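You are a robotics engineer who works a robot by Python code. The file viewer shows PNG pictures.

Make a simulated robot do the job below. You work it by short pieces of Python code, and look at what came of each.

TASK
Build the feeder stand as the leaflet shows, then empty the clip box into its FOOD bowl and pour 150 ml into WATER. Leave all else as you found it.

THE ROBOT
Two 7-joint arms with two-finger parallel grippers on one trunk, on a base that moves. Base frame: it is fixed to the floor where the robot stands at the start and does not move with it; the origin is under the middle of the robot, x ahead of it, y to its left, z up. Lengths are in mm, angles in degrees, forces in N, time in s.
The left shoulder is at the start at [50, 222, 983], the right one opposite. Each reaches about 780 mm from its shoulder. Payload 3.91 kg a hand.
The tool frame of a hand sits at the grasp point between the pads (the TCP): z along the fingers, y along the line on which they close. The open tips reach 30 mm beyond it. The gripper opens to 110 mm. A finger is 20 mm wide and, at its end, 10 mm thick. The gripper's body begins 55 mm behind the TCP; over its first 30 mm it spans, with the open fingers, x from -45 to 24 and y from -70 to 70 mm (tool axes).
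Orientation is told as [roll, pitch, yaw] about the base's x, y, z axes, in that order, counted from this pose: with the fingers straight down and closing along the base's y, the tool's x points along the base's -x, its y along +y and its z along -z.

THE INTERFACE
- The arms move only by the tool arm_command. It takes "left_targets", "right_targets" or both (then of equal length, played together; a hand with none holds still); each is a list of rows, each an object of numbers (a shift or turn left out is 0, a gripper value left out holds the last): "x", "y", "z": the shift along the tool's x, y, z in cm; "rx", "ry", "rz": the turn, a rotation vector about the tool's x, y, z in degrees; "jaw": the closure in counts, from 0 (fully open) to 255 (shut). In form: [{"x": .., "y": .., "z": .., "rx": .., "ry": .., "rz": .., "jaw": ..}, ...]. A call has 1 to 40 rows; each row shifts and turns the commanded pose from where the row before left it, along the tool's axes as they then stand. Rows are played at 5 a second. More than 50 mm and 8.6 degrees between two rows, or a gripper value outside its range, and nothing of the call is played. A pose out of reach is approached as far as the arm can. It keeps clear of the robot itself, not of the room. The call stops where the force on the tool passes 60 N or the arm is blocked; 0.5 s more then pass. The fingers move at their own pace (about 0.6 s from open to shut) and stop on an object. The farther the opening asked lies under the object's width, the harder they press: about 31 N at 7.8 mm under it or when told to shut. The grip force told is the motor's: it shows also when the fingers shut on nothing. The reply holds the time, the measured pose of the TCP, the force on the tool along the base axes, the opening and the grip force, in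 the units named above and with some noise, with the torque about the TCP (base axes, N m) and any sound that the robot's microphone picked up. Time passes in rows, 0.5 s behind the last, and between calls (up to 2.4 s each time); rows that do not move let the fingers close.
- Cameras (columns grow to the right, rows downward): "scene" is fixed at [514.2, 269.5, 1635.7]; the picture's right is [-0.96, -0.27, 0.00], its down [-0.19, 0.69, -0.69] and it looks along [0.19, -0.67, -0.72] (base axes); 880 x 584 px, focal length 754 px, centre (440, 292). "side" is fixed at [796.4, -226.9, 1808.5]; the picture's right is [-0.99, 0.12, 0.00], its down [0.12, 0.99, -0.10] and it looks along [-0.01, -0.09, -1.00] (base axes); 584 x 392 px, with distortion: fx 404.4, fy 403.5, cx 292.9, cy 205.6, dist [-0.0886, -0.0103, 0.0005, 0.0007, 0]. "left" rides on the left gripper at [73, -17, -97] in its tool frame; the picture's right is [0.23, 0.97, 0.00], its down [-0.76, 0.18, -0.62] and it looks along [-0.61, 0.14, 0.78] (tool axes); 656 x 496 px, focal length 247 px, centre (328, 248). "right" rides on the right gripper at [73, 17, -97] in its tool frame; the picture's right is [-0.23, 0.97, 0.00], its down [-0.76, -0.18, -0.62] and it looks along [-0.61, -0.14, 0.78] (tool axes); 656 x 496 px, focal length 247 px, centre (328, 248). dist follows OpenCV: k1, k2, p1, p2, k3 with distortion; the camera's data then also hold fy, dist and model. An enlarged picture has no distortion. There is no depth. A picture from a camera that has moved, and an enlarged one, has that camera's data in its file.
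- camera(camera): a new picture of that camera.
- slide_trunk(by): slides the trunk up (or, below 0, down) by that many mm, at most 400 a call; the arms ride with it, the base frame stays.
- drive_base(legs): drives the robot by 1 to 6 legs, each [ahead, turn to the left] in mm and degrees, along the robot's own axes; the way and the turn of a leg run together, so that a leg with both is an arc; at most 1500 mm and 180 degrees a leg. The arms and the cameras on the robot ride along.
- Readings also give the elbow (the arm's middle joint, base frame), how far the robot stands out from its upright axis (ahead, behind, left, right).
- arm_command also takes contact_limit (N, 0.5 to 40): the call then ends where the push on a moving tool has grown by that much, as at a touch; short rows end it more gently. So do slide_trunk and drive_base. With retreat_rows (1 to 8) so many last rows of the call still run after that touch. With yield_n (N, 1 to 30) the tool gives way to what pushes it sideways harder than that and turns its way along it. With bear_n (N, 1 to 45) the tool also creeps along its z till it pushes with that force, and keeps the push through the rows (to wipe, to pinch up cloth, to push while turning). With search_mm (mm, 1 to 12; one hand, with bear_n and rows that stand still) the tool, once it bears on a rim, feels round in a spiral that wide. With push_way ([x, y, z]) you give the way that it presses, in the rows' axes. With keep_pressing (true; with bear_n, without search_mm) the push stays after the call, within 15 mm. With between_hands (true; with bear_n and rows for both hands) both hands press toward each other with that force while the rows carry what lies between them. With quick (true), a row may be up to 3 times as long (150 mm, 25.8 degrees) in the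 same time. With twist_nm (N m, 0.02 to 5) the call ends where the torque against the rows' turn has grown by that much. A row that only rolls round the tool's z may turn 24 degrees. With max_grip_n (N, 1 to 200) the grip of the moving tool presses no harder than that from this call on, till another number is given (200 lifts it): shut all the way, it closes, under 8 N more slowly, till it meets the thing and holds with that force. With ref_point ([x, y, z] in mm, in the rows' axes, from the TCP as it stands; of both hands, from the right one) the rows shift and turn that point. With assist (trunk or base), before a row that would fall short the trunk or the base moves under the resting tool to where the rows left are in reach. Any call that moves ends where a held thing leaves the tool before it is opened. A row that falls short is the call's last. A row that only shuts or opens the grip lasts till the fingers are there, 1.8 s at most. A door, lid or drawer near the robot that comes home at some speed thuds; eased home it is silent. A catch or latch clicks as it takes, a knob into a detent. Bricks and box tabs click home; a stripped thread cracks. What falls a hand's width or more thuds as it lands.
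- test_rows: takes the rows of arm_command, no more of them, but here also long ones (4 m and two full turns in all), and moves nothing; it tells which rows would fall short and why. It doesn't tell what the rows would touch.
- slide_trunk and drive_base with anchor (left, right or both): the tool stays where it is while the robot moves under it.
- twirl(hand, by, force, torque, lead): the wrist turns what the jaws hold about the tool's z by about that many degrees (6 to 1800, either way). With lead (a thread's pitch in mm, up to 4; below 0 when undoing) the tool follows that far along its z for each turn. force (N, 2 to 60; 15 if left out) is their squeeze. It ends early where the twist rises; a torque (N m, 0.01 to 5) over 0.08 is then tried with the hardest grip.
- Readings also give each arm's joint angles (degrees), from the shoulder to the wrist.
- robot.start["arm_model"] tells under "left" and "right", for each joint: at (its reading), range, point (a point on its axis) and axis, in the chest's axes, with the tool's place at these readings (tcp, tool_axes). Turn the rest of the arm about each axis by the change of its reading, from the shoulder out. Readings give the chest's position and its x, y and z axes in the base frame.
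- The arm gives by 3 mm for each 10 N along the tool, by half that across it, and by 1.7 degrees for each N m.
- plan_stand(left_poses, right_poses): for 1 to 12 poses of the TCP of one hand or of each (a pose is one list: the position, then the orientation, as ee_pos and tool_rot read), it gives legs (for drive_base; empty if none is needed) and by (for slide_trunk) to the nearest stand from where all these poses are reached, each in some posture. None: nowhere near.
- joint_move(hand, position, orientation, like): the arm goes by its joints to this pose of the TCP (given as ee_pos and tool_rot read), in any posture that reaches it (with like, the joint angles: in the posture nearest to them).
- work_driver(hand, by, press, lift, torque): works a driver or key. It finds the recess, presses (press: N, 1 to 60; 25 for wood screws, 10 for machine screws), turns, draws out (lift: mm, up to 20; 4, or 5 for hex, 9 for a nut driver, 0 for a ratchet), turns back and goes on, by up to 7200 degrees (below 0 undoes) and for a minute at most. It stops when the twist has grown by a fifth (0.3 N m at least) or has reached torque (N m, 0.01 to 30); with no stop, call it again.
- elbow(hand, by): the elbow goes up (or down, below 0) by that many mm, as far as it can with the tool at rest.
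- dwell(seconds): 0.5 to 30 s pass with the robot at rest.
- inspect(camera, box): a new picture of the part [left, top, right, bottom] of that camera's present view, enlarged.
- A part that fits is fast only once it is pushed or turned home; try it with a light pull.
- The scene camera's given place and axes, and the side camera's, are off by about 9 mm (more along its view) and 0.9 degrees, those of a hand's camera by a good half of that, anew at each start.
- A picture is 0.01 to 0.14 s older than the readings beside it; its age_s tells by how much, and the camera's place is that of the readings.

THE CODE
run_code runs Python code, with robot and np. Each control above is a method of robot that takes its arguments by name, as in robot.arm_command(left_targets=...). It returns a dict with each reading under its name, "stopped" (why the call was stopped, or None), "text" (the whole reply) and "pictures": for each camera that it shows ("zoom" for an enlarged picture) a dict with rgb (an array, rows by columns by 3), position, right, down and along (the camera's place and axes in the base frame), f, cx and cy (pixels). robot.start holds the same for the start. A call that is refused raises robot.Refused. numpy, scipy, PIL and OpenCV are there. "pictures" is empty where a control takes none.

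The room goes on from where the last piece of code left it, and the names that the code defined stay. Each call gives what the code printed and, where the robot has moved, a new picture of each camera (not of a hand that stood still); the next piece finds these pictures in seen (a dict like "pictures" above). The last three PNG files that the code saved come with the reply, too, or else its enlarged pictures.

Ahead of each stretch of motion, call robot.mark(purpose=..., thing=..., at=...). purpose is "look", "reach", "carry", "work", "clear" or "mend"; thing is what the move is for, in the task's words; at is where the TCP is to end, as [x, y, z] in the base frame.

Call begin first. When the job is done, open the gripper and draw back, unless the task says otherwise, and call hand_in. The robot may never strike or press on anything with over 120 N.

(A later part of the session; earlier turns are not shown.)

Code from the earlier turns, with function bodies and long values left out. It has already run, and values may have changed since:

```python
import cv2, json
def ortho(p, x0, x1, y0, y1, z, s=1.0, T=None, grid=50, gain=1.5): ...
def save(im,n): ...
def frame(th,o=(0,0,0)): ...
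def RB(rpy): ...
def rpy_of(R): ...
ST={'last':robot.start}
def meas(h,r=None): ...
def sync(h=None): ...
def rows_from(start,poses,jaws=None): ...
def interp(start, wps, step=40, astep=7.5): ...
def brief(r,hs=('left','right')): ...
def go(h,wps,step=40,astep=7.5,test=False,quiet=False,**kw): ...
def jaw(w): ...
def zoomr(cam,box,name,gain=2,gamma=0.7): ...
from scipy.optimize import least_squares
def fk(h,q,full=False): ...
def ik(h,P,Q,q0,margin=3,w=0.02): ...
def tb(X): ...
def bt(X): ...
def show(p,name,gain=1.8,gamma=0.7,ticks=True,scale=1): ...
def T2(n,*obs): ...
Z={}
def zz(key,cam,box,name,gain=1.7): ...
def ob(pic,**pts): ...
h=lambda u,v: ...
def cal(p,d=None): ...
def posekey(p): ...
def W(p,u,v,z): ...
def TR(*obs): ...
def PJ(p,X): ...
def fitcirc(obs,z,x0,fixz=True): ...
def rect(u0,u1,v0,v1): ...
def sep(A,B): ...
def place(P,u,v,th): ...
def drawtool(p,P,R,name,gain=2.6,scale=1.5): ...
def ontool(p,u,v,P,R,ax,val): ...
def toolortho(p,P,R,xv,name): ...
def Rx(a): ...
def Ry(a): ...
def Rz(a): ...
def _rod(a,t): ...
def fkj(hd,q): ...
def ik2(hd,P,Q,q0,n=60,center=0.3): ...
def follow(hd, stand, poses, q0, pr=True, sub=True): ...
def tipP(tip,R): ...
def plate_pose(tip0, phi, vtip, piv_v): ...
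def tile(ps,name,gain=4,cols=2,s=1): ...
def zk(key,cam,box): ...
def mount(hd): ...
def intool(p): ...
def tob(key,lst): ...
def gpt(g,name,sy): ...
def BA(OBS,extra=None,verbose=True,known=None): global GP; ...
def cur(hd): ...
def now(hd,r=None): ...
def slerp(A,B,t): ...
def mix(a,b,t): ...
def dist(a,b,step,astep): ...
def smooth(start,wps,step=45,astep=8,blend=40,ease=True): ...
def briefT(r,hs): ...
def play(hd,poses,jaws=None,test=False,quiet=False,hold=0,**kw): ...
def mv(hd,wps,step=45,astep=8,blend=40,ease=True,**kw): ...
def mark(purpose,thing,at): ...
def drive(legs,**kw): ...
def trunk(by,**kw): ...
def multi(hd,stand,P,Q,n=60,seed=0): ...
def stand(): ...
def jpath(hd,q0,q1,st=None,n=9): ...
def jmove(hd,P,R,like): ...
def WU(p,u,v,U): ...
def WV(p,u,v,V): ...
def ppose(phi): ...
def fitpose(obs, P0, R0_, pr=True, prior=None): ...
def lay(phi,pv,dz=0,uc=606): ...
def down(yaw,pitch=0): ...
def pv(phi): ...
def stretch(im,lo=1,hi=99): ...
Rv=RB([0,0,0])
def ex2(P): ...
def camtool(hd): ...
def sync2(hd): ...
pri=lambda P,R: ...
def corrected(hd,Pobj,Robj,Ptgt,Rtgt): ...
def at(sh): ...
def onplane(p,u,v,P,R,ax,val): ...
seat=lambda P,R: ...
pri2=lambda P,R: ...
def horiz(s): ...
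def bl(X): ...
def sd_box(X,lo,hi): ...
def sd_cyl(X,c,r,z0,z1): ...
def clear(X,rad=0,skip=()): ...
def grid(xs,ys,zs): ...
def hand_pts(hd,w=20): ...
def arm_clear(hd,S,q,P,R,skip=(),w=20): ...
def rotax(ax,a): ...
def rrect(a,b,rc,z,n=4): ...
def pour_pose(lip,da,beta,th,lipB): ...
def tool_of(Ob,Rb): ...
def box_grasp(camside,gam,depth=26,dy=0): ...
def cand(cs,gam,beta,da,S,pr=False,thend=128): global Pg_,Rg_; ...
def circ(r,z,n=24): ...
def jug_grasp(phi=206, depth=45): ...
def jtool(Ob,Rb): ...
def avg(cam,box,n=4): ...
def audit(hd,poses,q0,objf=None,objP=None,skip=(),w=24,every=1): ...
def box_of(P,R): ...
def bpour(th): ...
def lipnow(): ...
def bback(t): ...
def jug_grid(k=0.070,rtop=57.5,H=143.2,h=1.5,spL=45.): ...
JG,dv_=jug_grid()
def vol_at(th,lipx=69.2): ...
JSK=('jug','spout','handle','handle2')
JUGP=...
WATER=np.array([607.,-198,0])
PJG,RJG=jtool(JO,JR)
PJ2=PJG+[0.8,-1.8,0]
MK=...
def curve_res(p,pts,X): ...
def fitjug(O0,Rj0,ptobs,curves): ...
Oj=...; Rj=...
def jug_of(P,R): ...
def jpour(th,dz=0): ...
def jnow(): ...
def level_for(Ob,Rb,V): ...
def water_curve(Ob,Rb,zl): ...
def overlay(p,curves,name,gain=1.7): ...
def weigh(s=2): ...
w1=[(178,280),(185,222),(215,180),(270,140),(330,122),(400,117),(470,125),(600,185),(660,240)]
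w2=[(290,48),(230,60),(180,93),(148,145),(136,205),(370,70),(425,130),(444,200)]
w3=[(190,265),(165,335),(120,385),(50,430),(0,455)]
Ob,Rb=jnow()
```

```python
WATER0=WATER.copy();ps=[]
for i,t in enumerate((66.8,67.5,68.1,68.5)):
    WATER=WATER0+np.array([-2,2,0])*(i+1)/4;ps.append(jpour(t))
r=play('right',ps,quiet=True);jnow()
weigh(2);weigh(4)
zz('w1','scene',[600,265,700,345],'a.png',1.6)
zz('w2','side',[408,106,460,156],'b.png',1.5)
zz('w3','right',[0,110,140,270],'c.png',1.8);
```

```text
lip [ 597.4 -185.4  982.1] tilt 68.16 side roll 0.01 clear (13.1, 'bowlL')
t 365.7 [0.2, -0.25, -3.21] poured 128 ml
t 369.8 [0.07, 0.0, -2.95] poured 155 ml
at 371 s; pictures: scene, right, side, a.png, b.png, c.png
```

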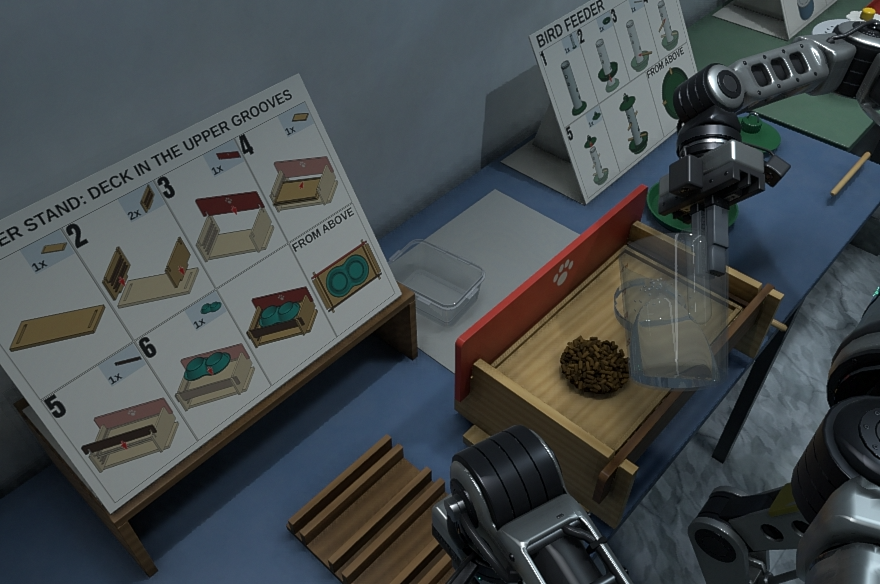

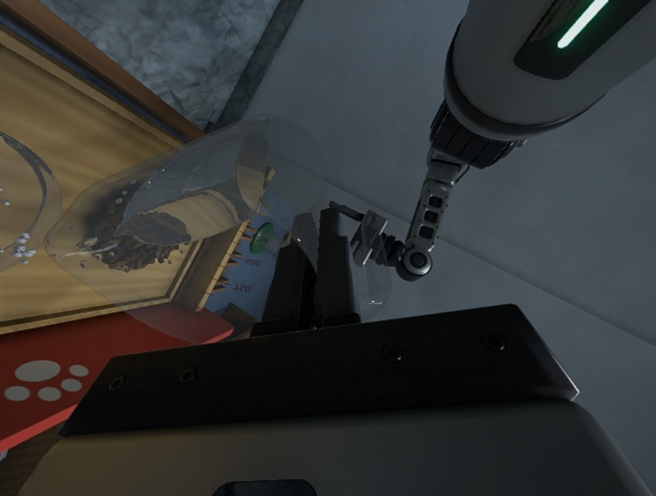

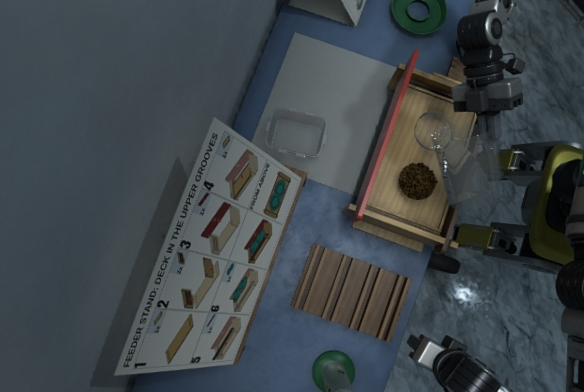

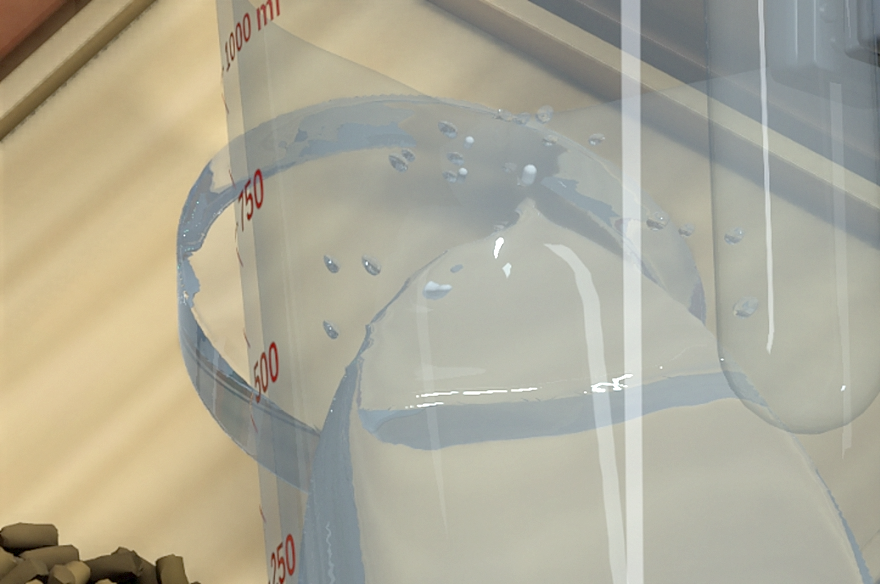

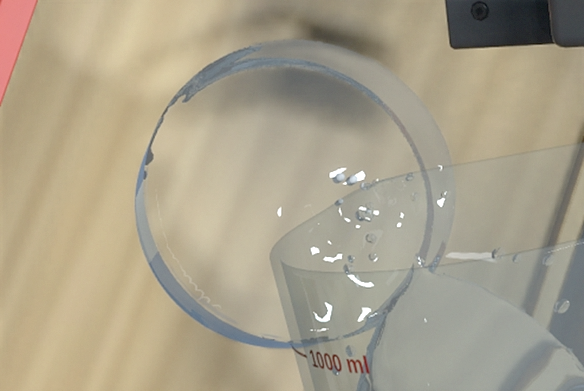

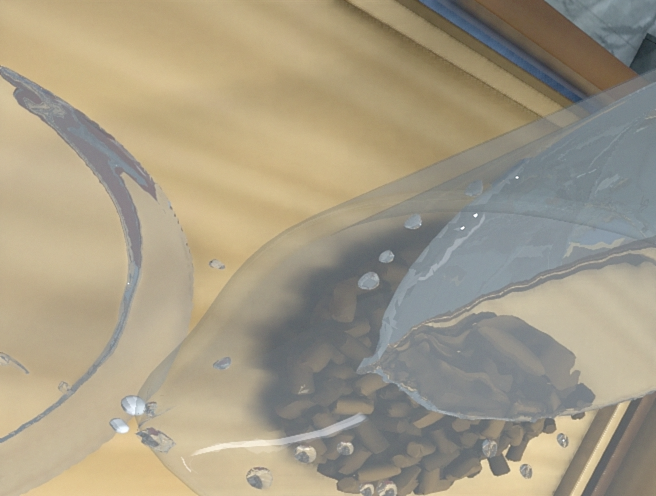

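```python
w1=[(177,250),(186,203),(215,156),(270,120),(330,102),(400,95),(470,104),(590,150),(660,210),(700,280)]
w2=[(300,40),(250,46),(190,82),(152,133),(137,190),(370,56),(425,108),(452,170),(454,215)]
w3=[(175,215),(192,290),(180,350),(120,425),(60,473)]
for ob in ([(Z['w1'],w1),(Z['w2'],w2)],[(Z['w1'],w1),(Z['w2'],w2),(Z['w3'],w3)]):
    x,e=fitcirc(ob,928,[605,-196,46],fixz=False);h=x[3]-904.9;r0=x[2]-0.17*h
    print(x,e,'V',np.pi*h*(r0*r0+r0*x[2]+x[2]**2)/3000)
weigh(6)
```

```text
[ 604.3 -195.2   46.   927.6] 1.3939997313538939 V 138.64586800051845
[ 604.7 -196.2   45.7  927. ] 1.5594069906784114 V 133.41093360790936
t 379.6 [0.08, -0.12, -3.09] poured 141 ml
at 380 s; pictures: scene, side
```

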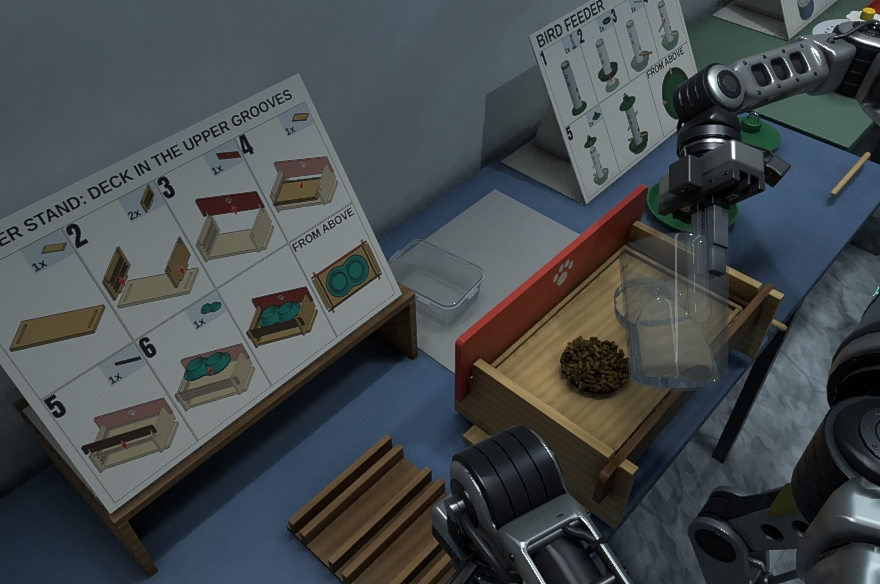

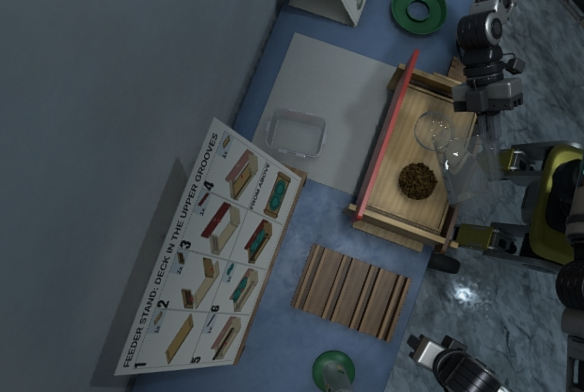

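```python
zk('r3','right',[60,100,340,310]);zk('r2','scene',[605,260,745,400]);zk('r4','side',[425,125,505,205])
Ob,Rb=jnow()
def floor_line(Ob,Rb,zl):
    ys=np.linspace(-45,45,40);zf=-143.2;xs=(zl-Ob[2]-Rb[2,1]*ys-Rb[2,2]*zf)/Rb[2,0];m=np.hypot(xs,ys)<47.5
    return np.c_[xs,ys,0*xs+zf][m]@Rb.T+Ob
cv=[(circ(49.2,-146.5,60)@Rb.T+Ob,(255,255,0))]
for V,col in ((145,(0,0,255)),(175,(255,0,0))):
    zl=level_for(Ob,Rb,V);print(V,zl);cv+=[(water_curve(Ob,Rb,zl)[::2],col),(floor_line(Ob,Rb,zl)[::3],col)]
overlay(Z['r3'],cv,'a.png',1.9);overlay(Z['r2'],cv,'b.png');overlay(Z['r4'],cv,'c.png')
```

```text
lip [ 597.3 -185.1  982.3] tilt 68.16 side roll 0.01 clear (13.4, 'bowlL')
145 987.172004487681
175 989.9679161659011
at 382 s; pictures: a.png, b.png, c.png
```

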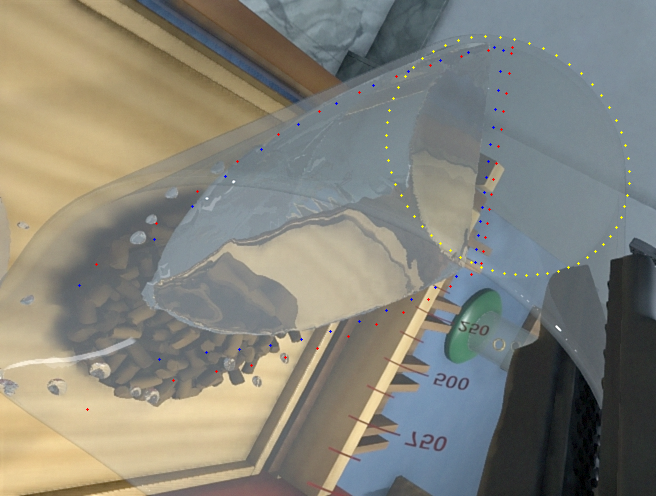

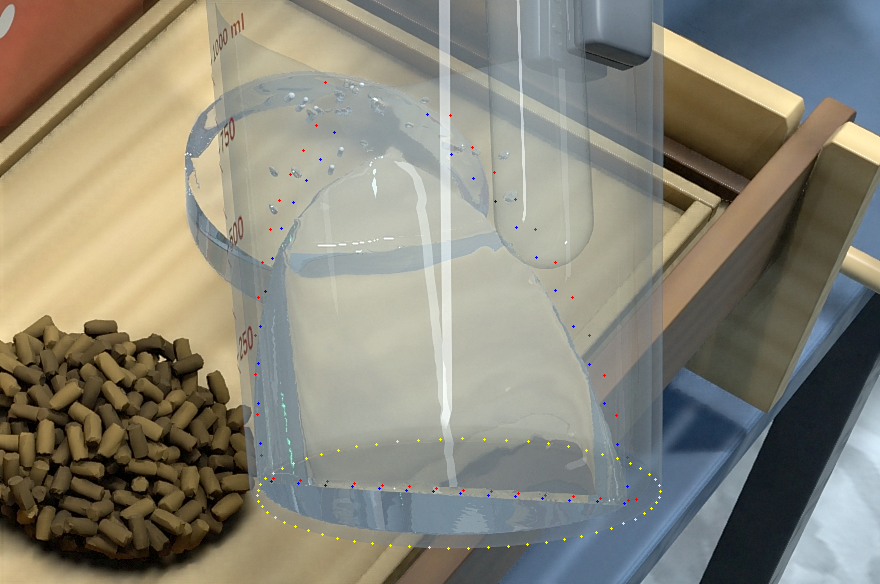

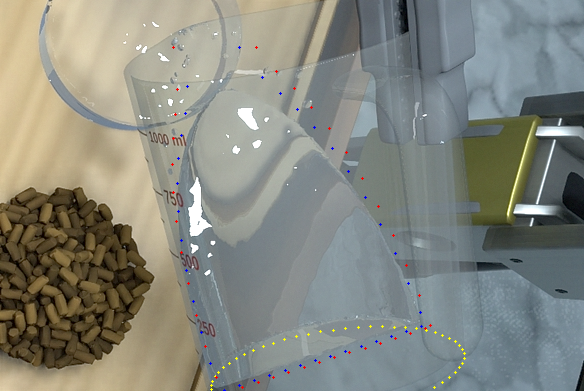

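```python
R1=Z['r1'];print(R1['position'])
pts1=np.array([(293,357),(250,350),(205,312),(180,265),(175,230),(190,185),(225,160),(262,155),(310,163),(355,192),(385,235)],float)
for V in (260,275,290,305,320):
    zl=level_for(Oj,Rj,V);cvv=water_curve(Oj,Rj,zl);print(V,round(zl-Oj[2]+948.3,1),np.round(curve_res(R1,pts1,cvv),1))
overlay(R1,[(water_curve(Oj,Rj,level_for(Oj,Rj,305))[::2],(0,0,255)),(circ(49.2,-146.5,60)@Rj.T+Oj,(255,255,0)),(np.array(MK)@Rj.T+Oj,(0,160,0))],'a.png',1.7)
zz('w4','scene',[605,268,690,335],'b.png',1.6);
```

```text
[ 566.8 -511.1 1089.5]
260 840.9 [ 6.8 13.   9.8  7.3  6.6  4.9  0.5 -3.6 -3.8 -4.4 -4.4]
275 842.5 [ 4.7 10.8  7.4  5.1  4.6  3.7  0.5 -3.  -2.6 -3.3 -3.7]
290 844.2 [ 2.5  8.5  5.1  2.8  2.7  2.7  0.5 -2.3 -1.5 -2.2 -3. ]
305 846.7 [-0.8  5.   1.4 -0.7 -0.4  1.2  0.7 -1.1  0.2 -0.5 -1.9]
320 848.4 [-3.   2.6 -1.  -3.1 -2.4  0.2  0.8 -0.3  1.4  0.7 -1.1]
at 385 s; pictures: a.png, b.png
```

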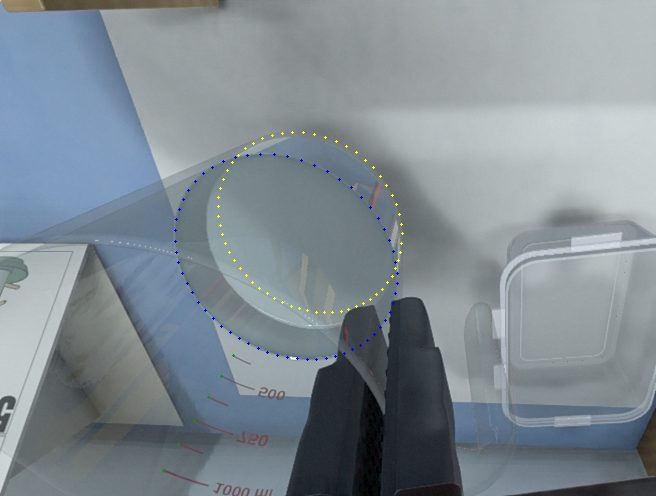

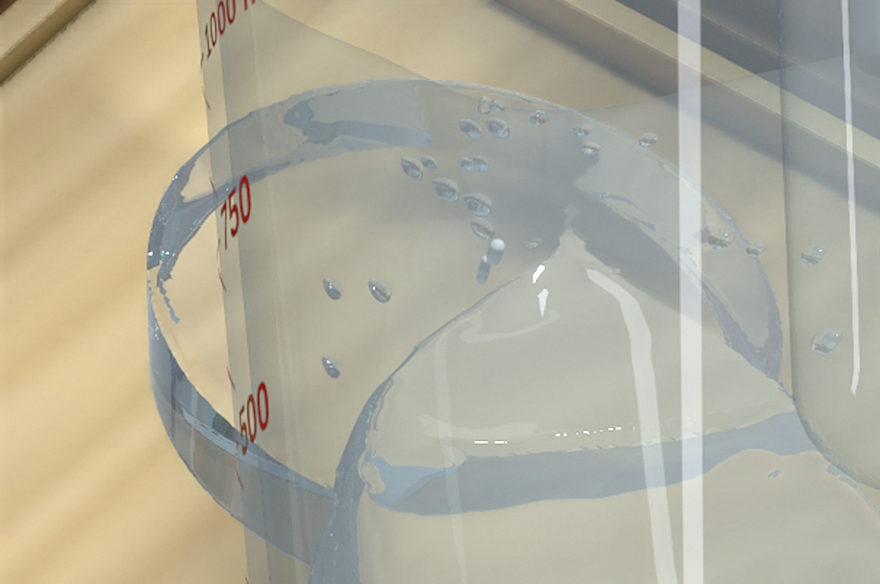

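```python
w4=[(147,275),(157,205),(195,148),(260,107),(330,85),(410,78),(500,90),(590,115),(680,178),(750,260),(780,335)]
def pool(p,pts,c=(604.5,-195.8)):
    f=lambda x_:np.array([np.hypot(*(W(p,u_,v_,x_[0])[:2]-np.array(c)))-x_[1] for u_,v_ in pts])
    s_=least_squares(f,[928,46]);z,r1=s_.x;h=z-904.9;r0=r1-0.17*h;print('z %.1f r %.1f res %.1f V %.0f'%(z,r1,np.abs(s_.fun).max(),np.pi*h*(r0*r0+r0*r1+r1*r1)/3000))
pool(Z['w1'],w1);pool(Z['w4'],w4)
weigh(10)
zz('w4','scene',[605,268,690,335],'b.png',1.6);zz('w3','right',[0,110,160,290],'c.png',1.8);
```

```text
z 927.4 r 45.8 res 0.2 V 136
z 928.9 r 46.0 res 1.2 V 146
t 397.5 [0.02, 0.02, -3.0] poured 150 ml
at 398 s; pictures: scene, side, b.png, c.png
```

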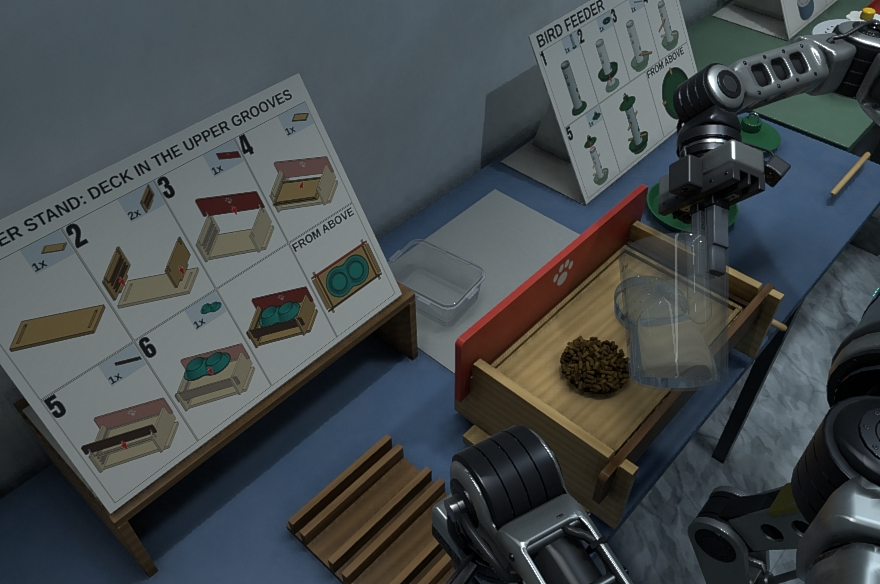

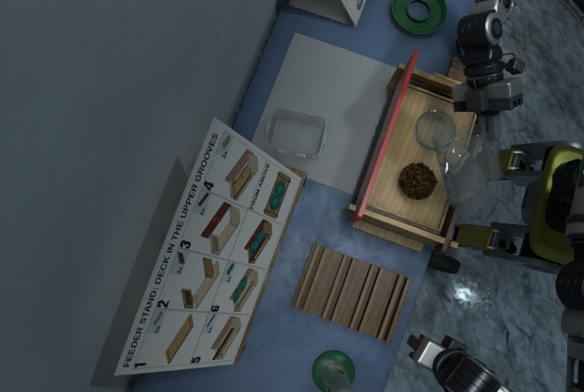

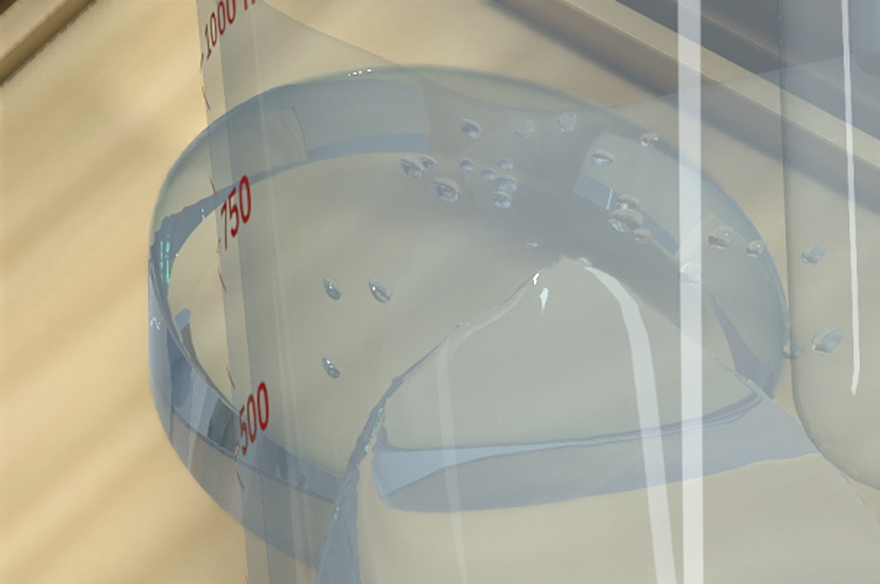

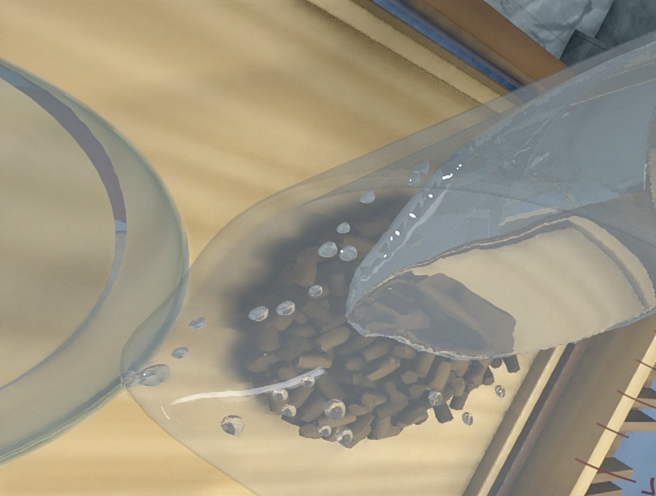

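```python
pool(Z['w4'],[(148,255),(158,195),(200,135),(260,93),(340,70),(410,65),(490,74),(580,98),(670,150),(740,215),(785,310)])
ps=[jpour(t,dz) for t,dz in ((66,1),(62,3),(57,5),(51,6),(45,6),(39,6),(33,6),(27,6),(21,8),(15,10),(9,12),(4,12),(1,12),(0,12))]
print([clear(JUGP@jug_of(*p_)[1].T+jug_of(*p_)[0],skip=JSK) for p_ in ps],jpour(0,12)[0])
if play('right',ps,test=True):
    mark('carry','measuring jug',PJ2)
    r=play('right',ps);jnow()
    zz('w4','scene',[595,255,705,350],'b.png',1.6)
    zz('r1','right',[100,40,470,320],'a.png',1.8)
    zz('w2','side',[408,106,460,156],'c.png',1.5)
```

```text
z 931.5 r 46.3 res 0.6 V 163
[(12.6, 'rail'), (14.1, 'rail'), (17.1, 'bowlL'), (17.2, 'bowlL'), (17.0, 'bowlL'), (19.6, 'bowlL'), (19.4, 'bowlL'), (21.5, 'bowlL'), (27.5, 'bowlL'), (42.2, 'bowlL'), (54.1, 'bowlR'), (59.5, 'bowlR'), (63.6, 'bowlR'), (65.0, 'bowlL')] [ 501.8 -106.  1147.4]
test 14 every row is in reach
right P [ 500.4 -107.1 1149.2] tip [ 502.4 -108.1 1119.3] rpy [-4.2  0.2 67.3] F [-0.2  0.4 -3.6] T [0.09, 0.15, 0.01] w 3.9 g 30.7 el [ 529.  -386.1 1360.6] q [136.9, 3.8, -88.4, 105.2, 133.1, -85.2, 33.9]
  stopped: None | t 401.7 | base [ 271.8 -174.1 1142.1] 1.8 {}
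lip [ 594.3 -185.3 1164.3] tilt 0.26 side roll 0.0 clear (66.8, 'bowlL')
at 402 s; pictures: scene, right, side, b.png, a.png, c.png
```

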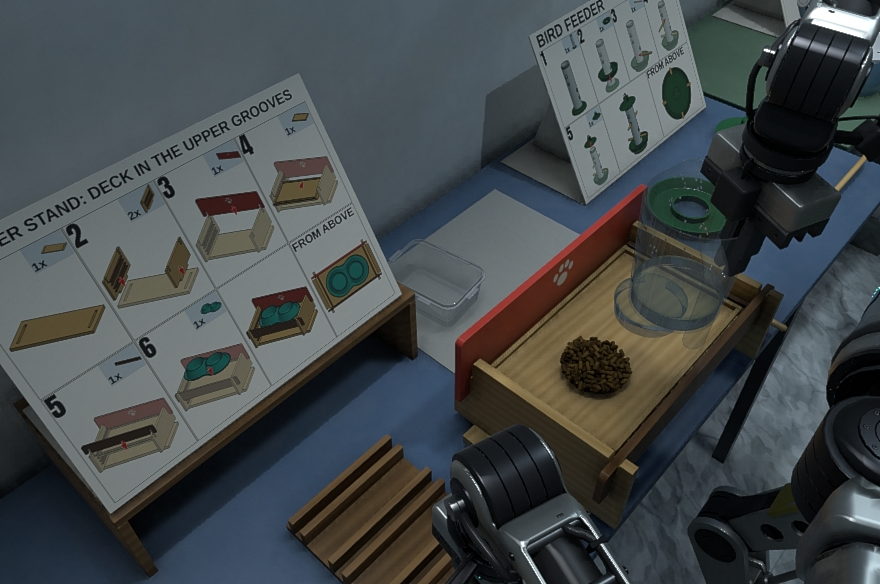

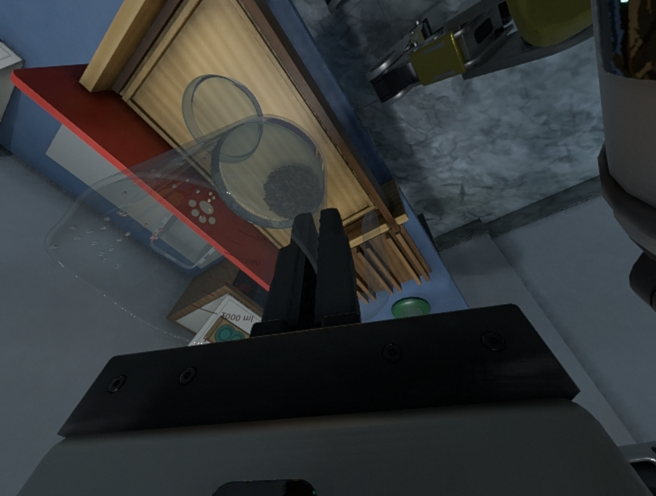

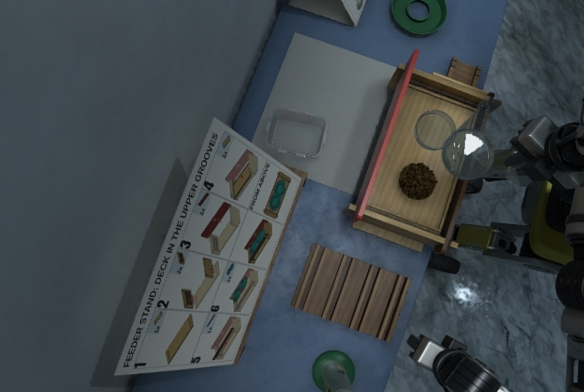

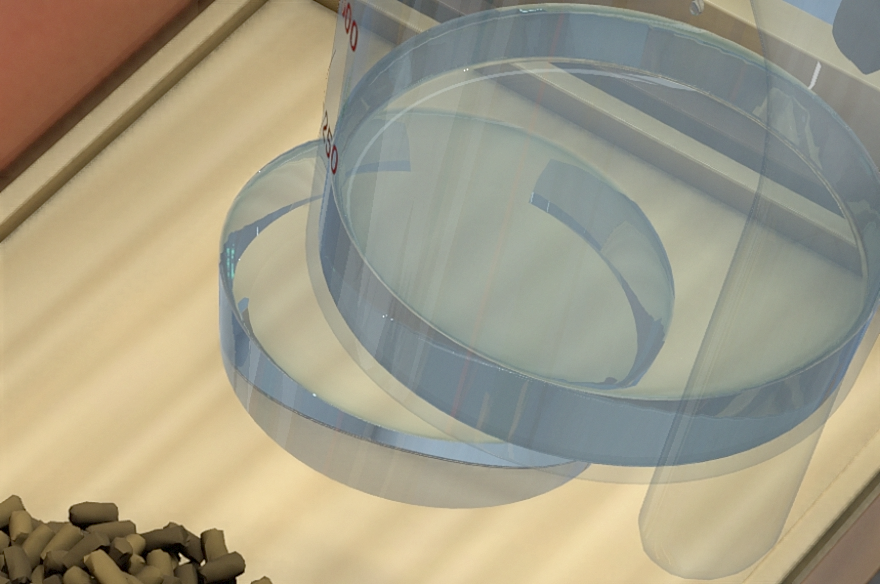

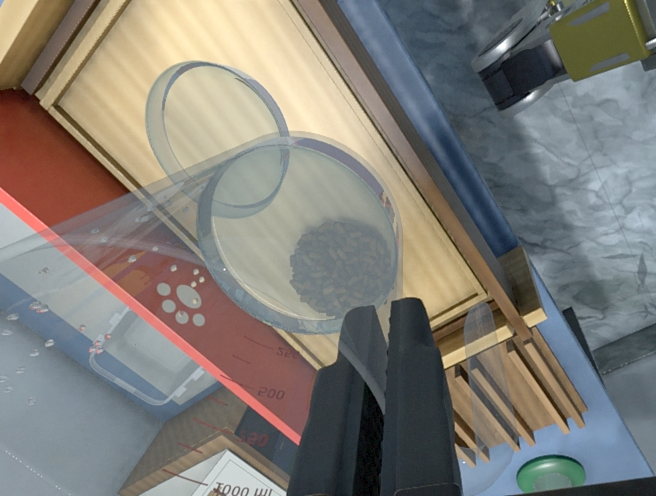

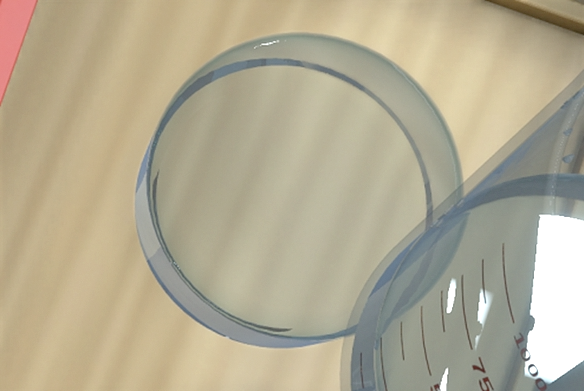

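```python
Ob,Rb=jnow();R1=Z['r1']
pts2=np.array([(300,332),(255,318),(220,289),(200,250),(197,220),(205,185),(232,152),(275,138),(325,148),(370,182)],float)
w5=np.array([(560,4),(480,12),(410,42),(355,92),(650,14),(740,46),(820,97),(868,150),(520,378),(600,396),(690,399),(790,373),(390,318)],float)
for V in (130,145,160,175):
    zl=level_for(Ob,Rb,V);cvv=water_curve(Ob,Rb,zl);a_=curve_res(R1,pts2,cvv);b_=curve_res(Z['w4'],w5,cvv);print(V,round(zl-Ob[2]+948.3,1),np.round(a_,1),np.round(b_,0))
print('pool top',fitcirc([(Z['w4'],[(220,250),(232,203),(262,168),(310,143),(420,110),(520,128),(600,172),(655,232),(674,290),(320,420),(400,450),(490,465)]),(Z['w2'],[(300,33),(240,45),(185,88),(155,140),(380,55),(435,105),(461,175),(175,265),(230,322),(300,338)])],930,[605,-196,46],fixz=False))
print('pool floor',fitcirc([(Z['w4'],[(240,405),(290,455),(370,492),(460,508),(530,500),(580,475)]),(Z['w2'],[(136,215),(152,270),(195,322),(250,345),(300,346)])],905,[605,-196,42],fixz=False))
zz('r3','right',[190,170,310,290],'a.png',2.0);
```

```text
lip [ 594.3 -185.3 1164.3] tilt 0.26 side roll 0.0 clear (66.8, 'bowlL')
130 823.2 [ 4.   7.8  9.7  8.8  6.6  4.9  4.   2.1 -0.4 -2.6] [ 19.  20.  17.  15.  19.  16.  13.  10.   0.  -5. -10. -15.  20.]
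145 826.0 [ 0.8  4.4  6.3  5.6  3.7  2.8  3.4  2.9  1.1 -1.2] [ 8. 10.  9. 10.  7.  4.  2. -0. 11.  5.  0. -8. 29.]
160 827.6 [-1.1  2.4  4.2  3.6  2.   1.7  3.2  3.5  2.1 -0.3] [ 1.  4.  4.  8. -0. -3. -5. -6. 17. 11.  6. -3. 34.]
175 829.2 [-3.   0.3  2.2  1.7  0.3  0.5  2.9  4.1  3.   0.6] [ -5.  -2.  -1.   6.  -7. -10. -11. -12.  23.  17.  12.   1.  40.]
pool top (array([ 602.8, -194.7,   47.8,  933.3]), np.float64(4.056138256453565))
pool floor (array([ 604.2, -195.4,   42.4,  908.4]), np.float64(0.6128813930945114))
at 402 s; pictures: a.png
```

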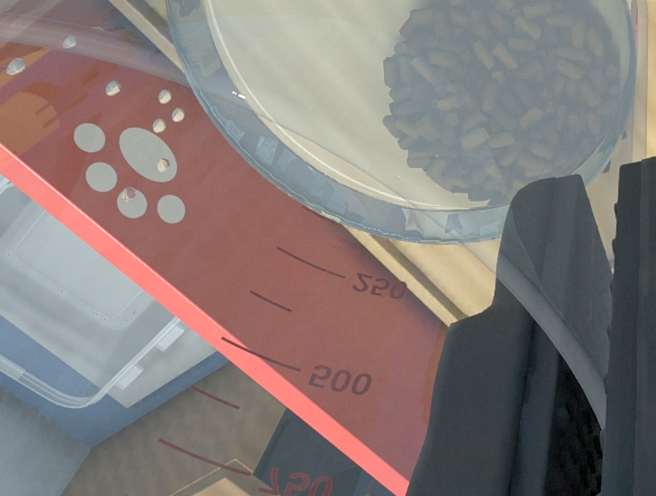

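```python
R3=Z['r3']
mk=np.array([(160,440),(192,390),(222,339),(251,292),(277,248)],float);zs4=np.array([898.6,884.4,870.1,854.6,838.7])
d_=mk[-1]-mk[0];d_/=np.linalg.norm(d_);s_=(mk-mk[0])@d_
im=R3['rgb'].astype(float)
for t in range(235,290,3):
    p_=mk[0]+d_*t;print(t,np.round(p_),im[int(p_[1])-1:int(p_[1])+2,int(p_[0])-1:int(p_[0])+2].mean((0,1)).round(),end=' | ')
f=lambda x_,z:(x_[0]+x_[1]*(z-870))/(1+x_[2]*(z-870))
x=least_squares(lambda x_:f(x_,zs4)-s_,[118,-3.7,0]).x;print('\n',np.round(f(x,zs4)-s_,1),[(z,round(f(x,z),1)) for z in (830,828,826,824)])
print([ (z,round((JG[:,2]<z-948.3).sum()*dv_)) for z in (846.4,838.7,830,828,826,824)])
```

```text
235 [282. 239.] [61. 33. 30.] | 238 [284. 237.] [62. 34. 31.] | 241 [285. 234.] [62. 35. 31.] | 244 [287. 232.] [62. 35. 32.] | 247 [289. 229.] [61. 34. 31.] | 250 [290. 227.] [61. 34. 31.] | 253 [292. 224.] [61. 35. 32.] | 256 [293. 221.] [61. 35. 32.] | 259 [295. 219.] [60. 34. 31.] | 262 [296. 216.] [59. 34. 31.] | 265 [298. 214.] [59. 34. 32.] | 268 [299. 211.] [59. 34. 32.] | 271 [301. 209.] [57. 33. 31.] | 274 [303. 206.] [50. 30. 29.] | 277 [304. 203.] [52. 55. 56.] | 280 [306. 201.] [50. 59. 58.] | 283 [307. 198.] [46. 53. 57.] | 286 [309. 196.] [47. 54. 58.] | 289 [310. 193.] [50. 58. 62.] | 
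 [-0.6  1.7 -1.  -0.5  0.4] [(830, np.float64(251.8)), (828, np.float64(257.7)), (826, np.float64(263.5)), (824, np.float64(269.3))]
[(846.4, 305), (838.7, 246), (830, 176), (828, 165), (826, 142), (824, 131)]
at 402 s; pictures: none, as the robot has not moved
```

```python
Rz_=zz('r5','right',[30,140,290,345],'a.png',2.0)
Rz_=Z['r5']
def zfit(p,pts):
    def f(x_):
        out=[]
        for u_,v_ in pts:
            X=W(p,u_,v_,x_[0]);Y=Rb.T@(X-Ob);out.append(np.hypot(Y[0],Y[1])-(57.5+0.07*Y[2]))
        return np.array(out)
    s_=least_squares(f,[Ob[2]-110]);z=s_.x[0]-Ob[2];H=143.2+z;r0=57.5-0.07*143.2;r1=57.5+0.07*z
    print('z %.1f V %.0f'%(z+948.3,np.pi*H*(r0*r0+r0*r1+r1*r1)/3000),np.round(s_.fun,1))
zfit(Rz_,[(583,247),(520,231),(470,190),(435,135),(421,80),(630,245)])
zfit(Z['r3'],[(185,75),(215,125),(250,165),(300,205),(350,228),(400,240),(470,243)])
```

```text
z 848.6 V 328 [-0.6  1.8  0.3 -0.5  0.  -1.5]
z 829.3 V 178 [ 0.8  0.5  0.4  0.6 -0.1 -1.  -1.3]
at 402 s; pictures: a.png
```

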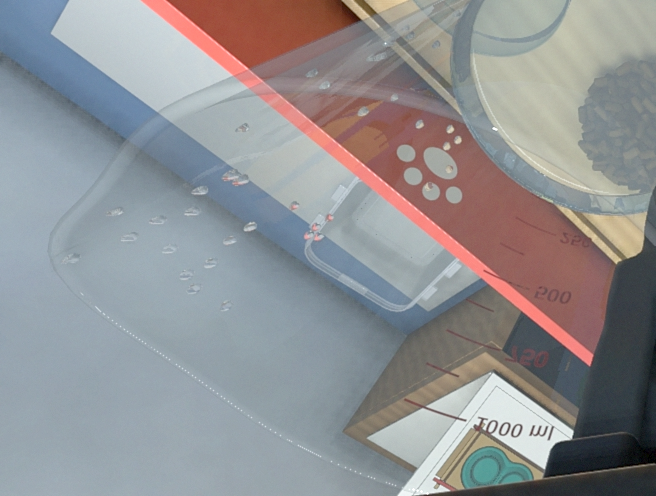

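```python
PJD=PJ2+[1.0,0.5,0]
wps=[(*jtool(np.array([660,-195,1166.]),Rz(-72)),None,45),(PJD+[-10,0,213],RJG,None,32),(PJD+[0,0,100],RJG,None,20),(PJD+[0,0,12],RJG)]
ps,_=smooth(cur('right'),wps,36,6)
qR=np.array(ST['last']['right_joint angles']);o=follow('right',stand(),ps,qR,pr=False)
print([clear(JUGP@jug_of(*p_)[1].T+jug_of(*p_)[0],skip=JSK+('table',))[0] for p_ in ps],min(arm_clear('right',stand(),x_[0],*p_,skip=JSK,w=4) for x_,p_ in zip(o,ps)))
if play('right',ps,test=True):
    mark('carry','measuring jug',PJD)
    r=play('right',ps)
    r=mv('right',[(PJD+[0,0,-4],RJG)],step=4,contact_limit=4,ease=False)
    zz('r2','scene',[465,145,605,305],'b.png',2.0);
```

```text
[65.6, 61.3, 38.9, 30.3, 30.0, 29.1, 28.0, 27.1, 37.4, 53.0, 56.8, 52.5, 52.4, 28.1, 8.2, 8.2] (36.0, 'back')
test 16 every row is in reach
right P [ 816.6 -205.6  947.2] tip [ 817.2 -207.6  917.3] rpy [-4.1 -0.2 12. ] F [ 0.   0.1 -2.7] T [0.13, 0.03, 0.01] w 3.9 g 31.1 el [ 615.7 -391.  1209.4] q [105.2, 4.5, -121.1, 60.0, 115.6, -75.7, 37.7]
  stopped: None | t 405.4 | base [ 271.8 -174.1 1141.3] 1.8 {}
right P [ 816.7 -207.2  935.1] tip [ 817.2 -209.3  905.2] rpy [-4.1 -0.1 12.1] F [ 0.3  0.1 -1.8] T [0.12, 0.11, 0.03] w 3.9 g 31.4 el [ 617.8 -389.7 1201.6] q [103.7, 4.3, -121.1, 59.7, 114.6, -74.9, 37.9]
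  stopped: stopped in row 4 (right hand): the force on the tool changed by as much as was asked; the commanded pose now lies on the row's line, as far along as the tool got | t 406.9 | base [ 271.8 -174.1 1141.2] 1.8 {}
at 407 s; pictures: scene, right, side, b.png
```

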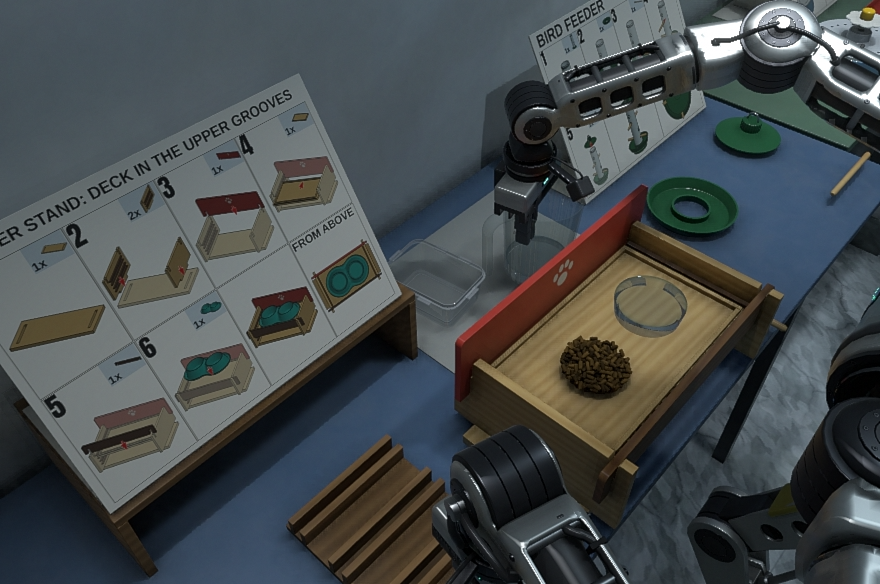

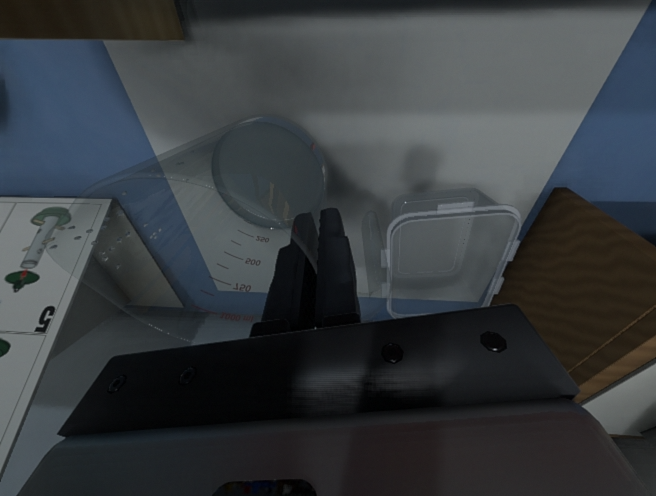

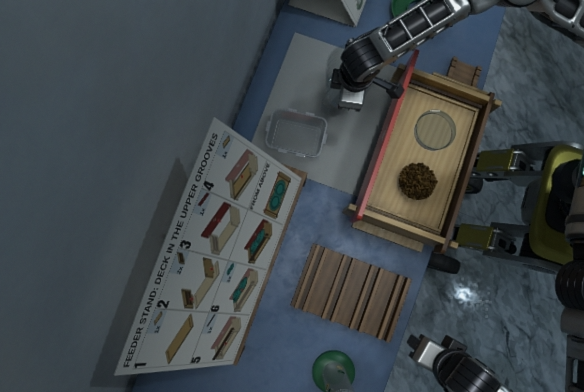

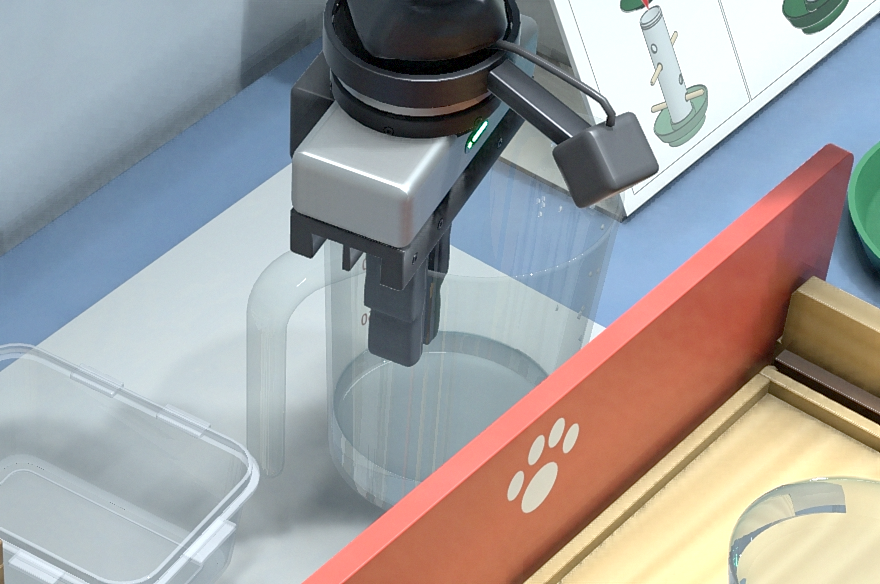

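```python
Pn,Rn=cur('right');Pn=Pn+[0,0,-0.5]
wps=[(Pn-Rn[:,2]*165,Rn,jaw(28),55),((540,-500,1090),Rz(5)@Rv,jaw(60))]
ps,js=smooth((Pn,Rn),wps,42)
js=[jaw(28) if p_[0][2]<1010 else j_ for p_,j_ in zip(ps,js)]
o=follow('right',stand(),ps,np.array(ST['last']['right_joint angles']),pr=False)
print([arm_clear('right',stand(),x_[0],*p_,w=30,skip=('jug',))[0] for x_,p_ in zip(o,ps)])
if play('right',ps,js,test=True):
    mark('clear','measuring jug',(540,-500,1090))
    r=play('right',[(Pn,Rn)]*3+ps,[jaw(12),jaw(26),jaw(28)]+js)
    zz('z1','scene',[440,170,810,500],'a.png',1.6)
    zz('z2','side',[255,30,515,265],'b.png',1.5)
    zz('g5b','scene',[475,205,545,285],'c.png',2.0)
```

```text
[15.3, 31.1, 68.1, 99.0, 98.8, 85.9, 77.9, 76.7, 76.8, 85.0, 106.3, 135.8, 169.3, 184.5, 192.2]
test 15 every row is in reach
right P [ 537.2 -497.5 1090.3] tip [ 537.3 -497.6 1060.3] rpy [-0.2 -0.1  4.9] F [-0.5 -0.6 -0.1] T [-0.01, 0.0, 0.02] w 60.1 g 0.0 el [ 359.6 -689.  1165.4] q [151.9, 87.5, -118.5, 132.1, 115.2, -112.6, 45.8]
  stopped: None | t 411.4 | base [ 271.8 -174.1 1140.3] 1.8 {}
at 411 s; pictures: scene, right, side, a.png, b.png, c.png
```

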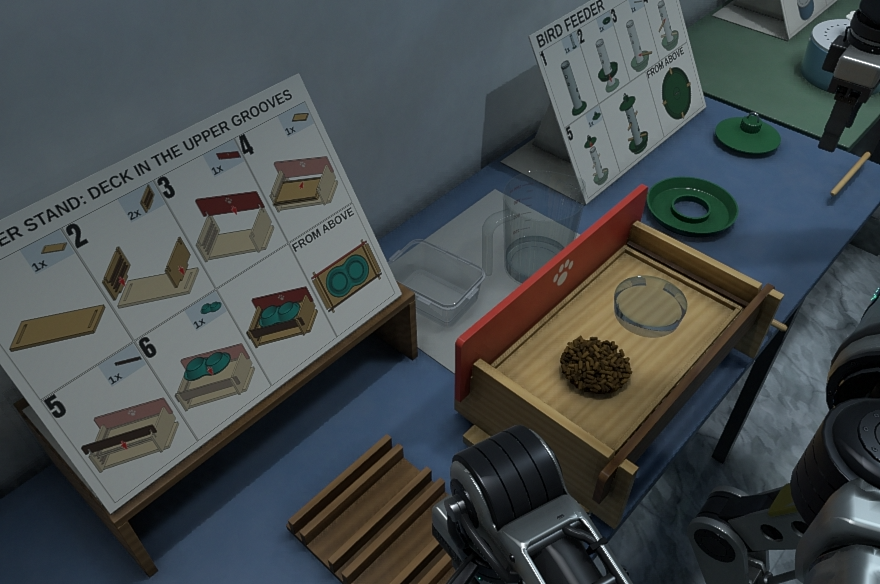

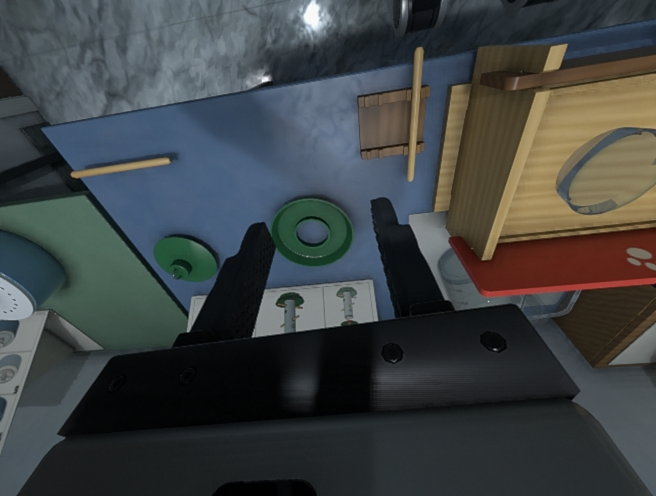

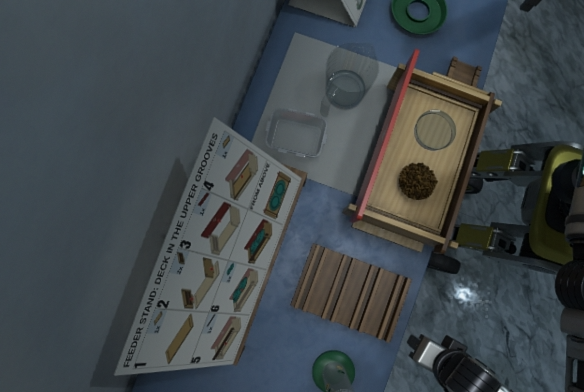

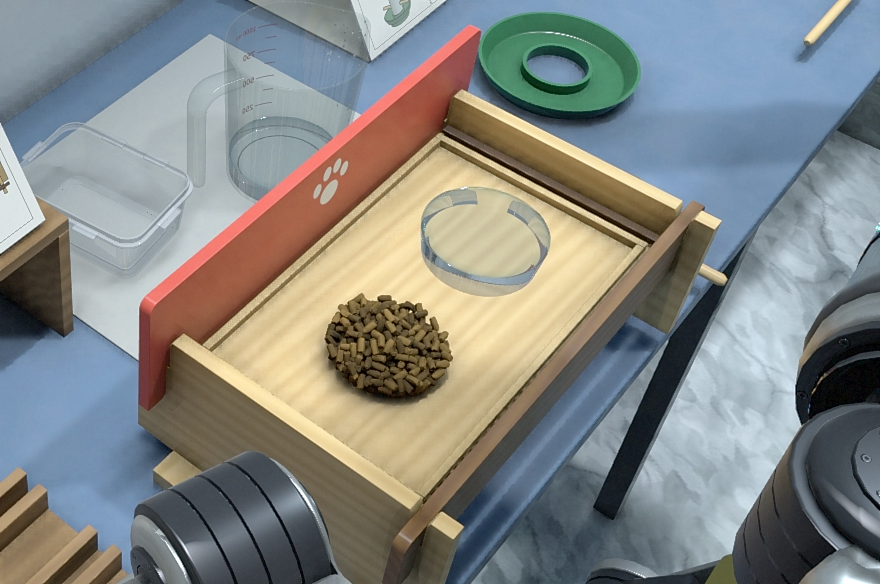

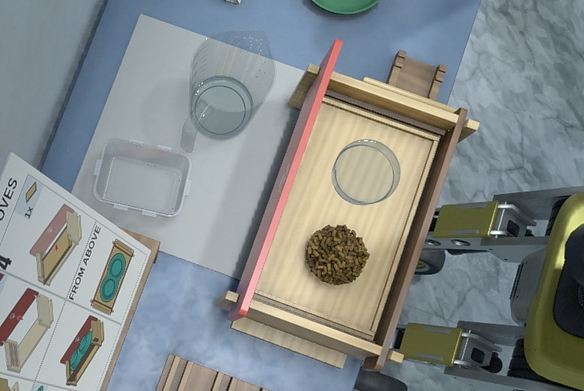

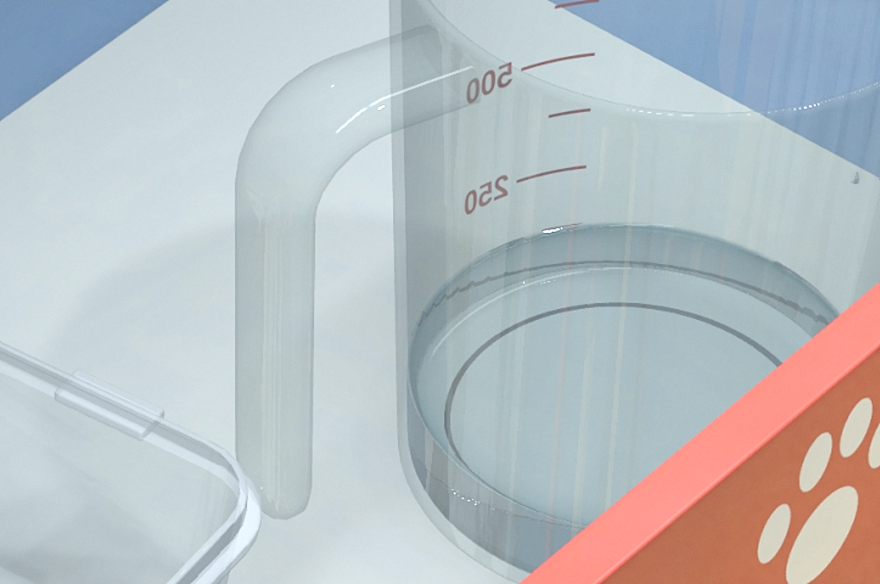

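```python
zz('g4b','side',[320,56,376,112],'a.png',1.7)
zz('w6','scene',[605,268,695,343],'b.png',1.6)
zz('w7','right',[545,115,656,225],'c.png',1.8)
def edge_y(p,x,y0,y1):
    im=cv2.GaussianBlur(p['rgb'].astype(float).mean(2),(0,0),1.2)[y0:y1,x-3:x+4].mean(1);g=np.diff(im);return y0+g.argmin()+0.5
for key,y0,y1 in (('g5',135,200),('g5b',205,255)):
    print(key,[edge_y(Z[key],x_,y0,y1) for x_ in (520,560,600,640,680,720)])
```

```text
g5 [np.float64(167.5), np.float64(157.5), np.float64(150.5), np.float64(151.5), np.float64(154.5), np.float64(162.5)]
g5b [np.float64(237.5), np.float64(230.5), np.float64(223.5), np.float64(225.5), np.float64(228.5), np.float64(238.5)]
at 411 s; pictures: a.png, b.png, c.png
```

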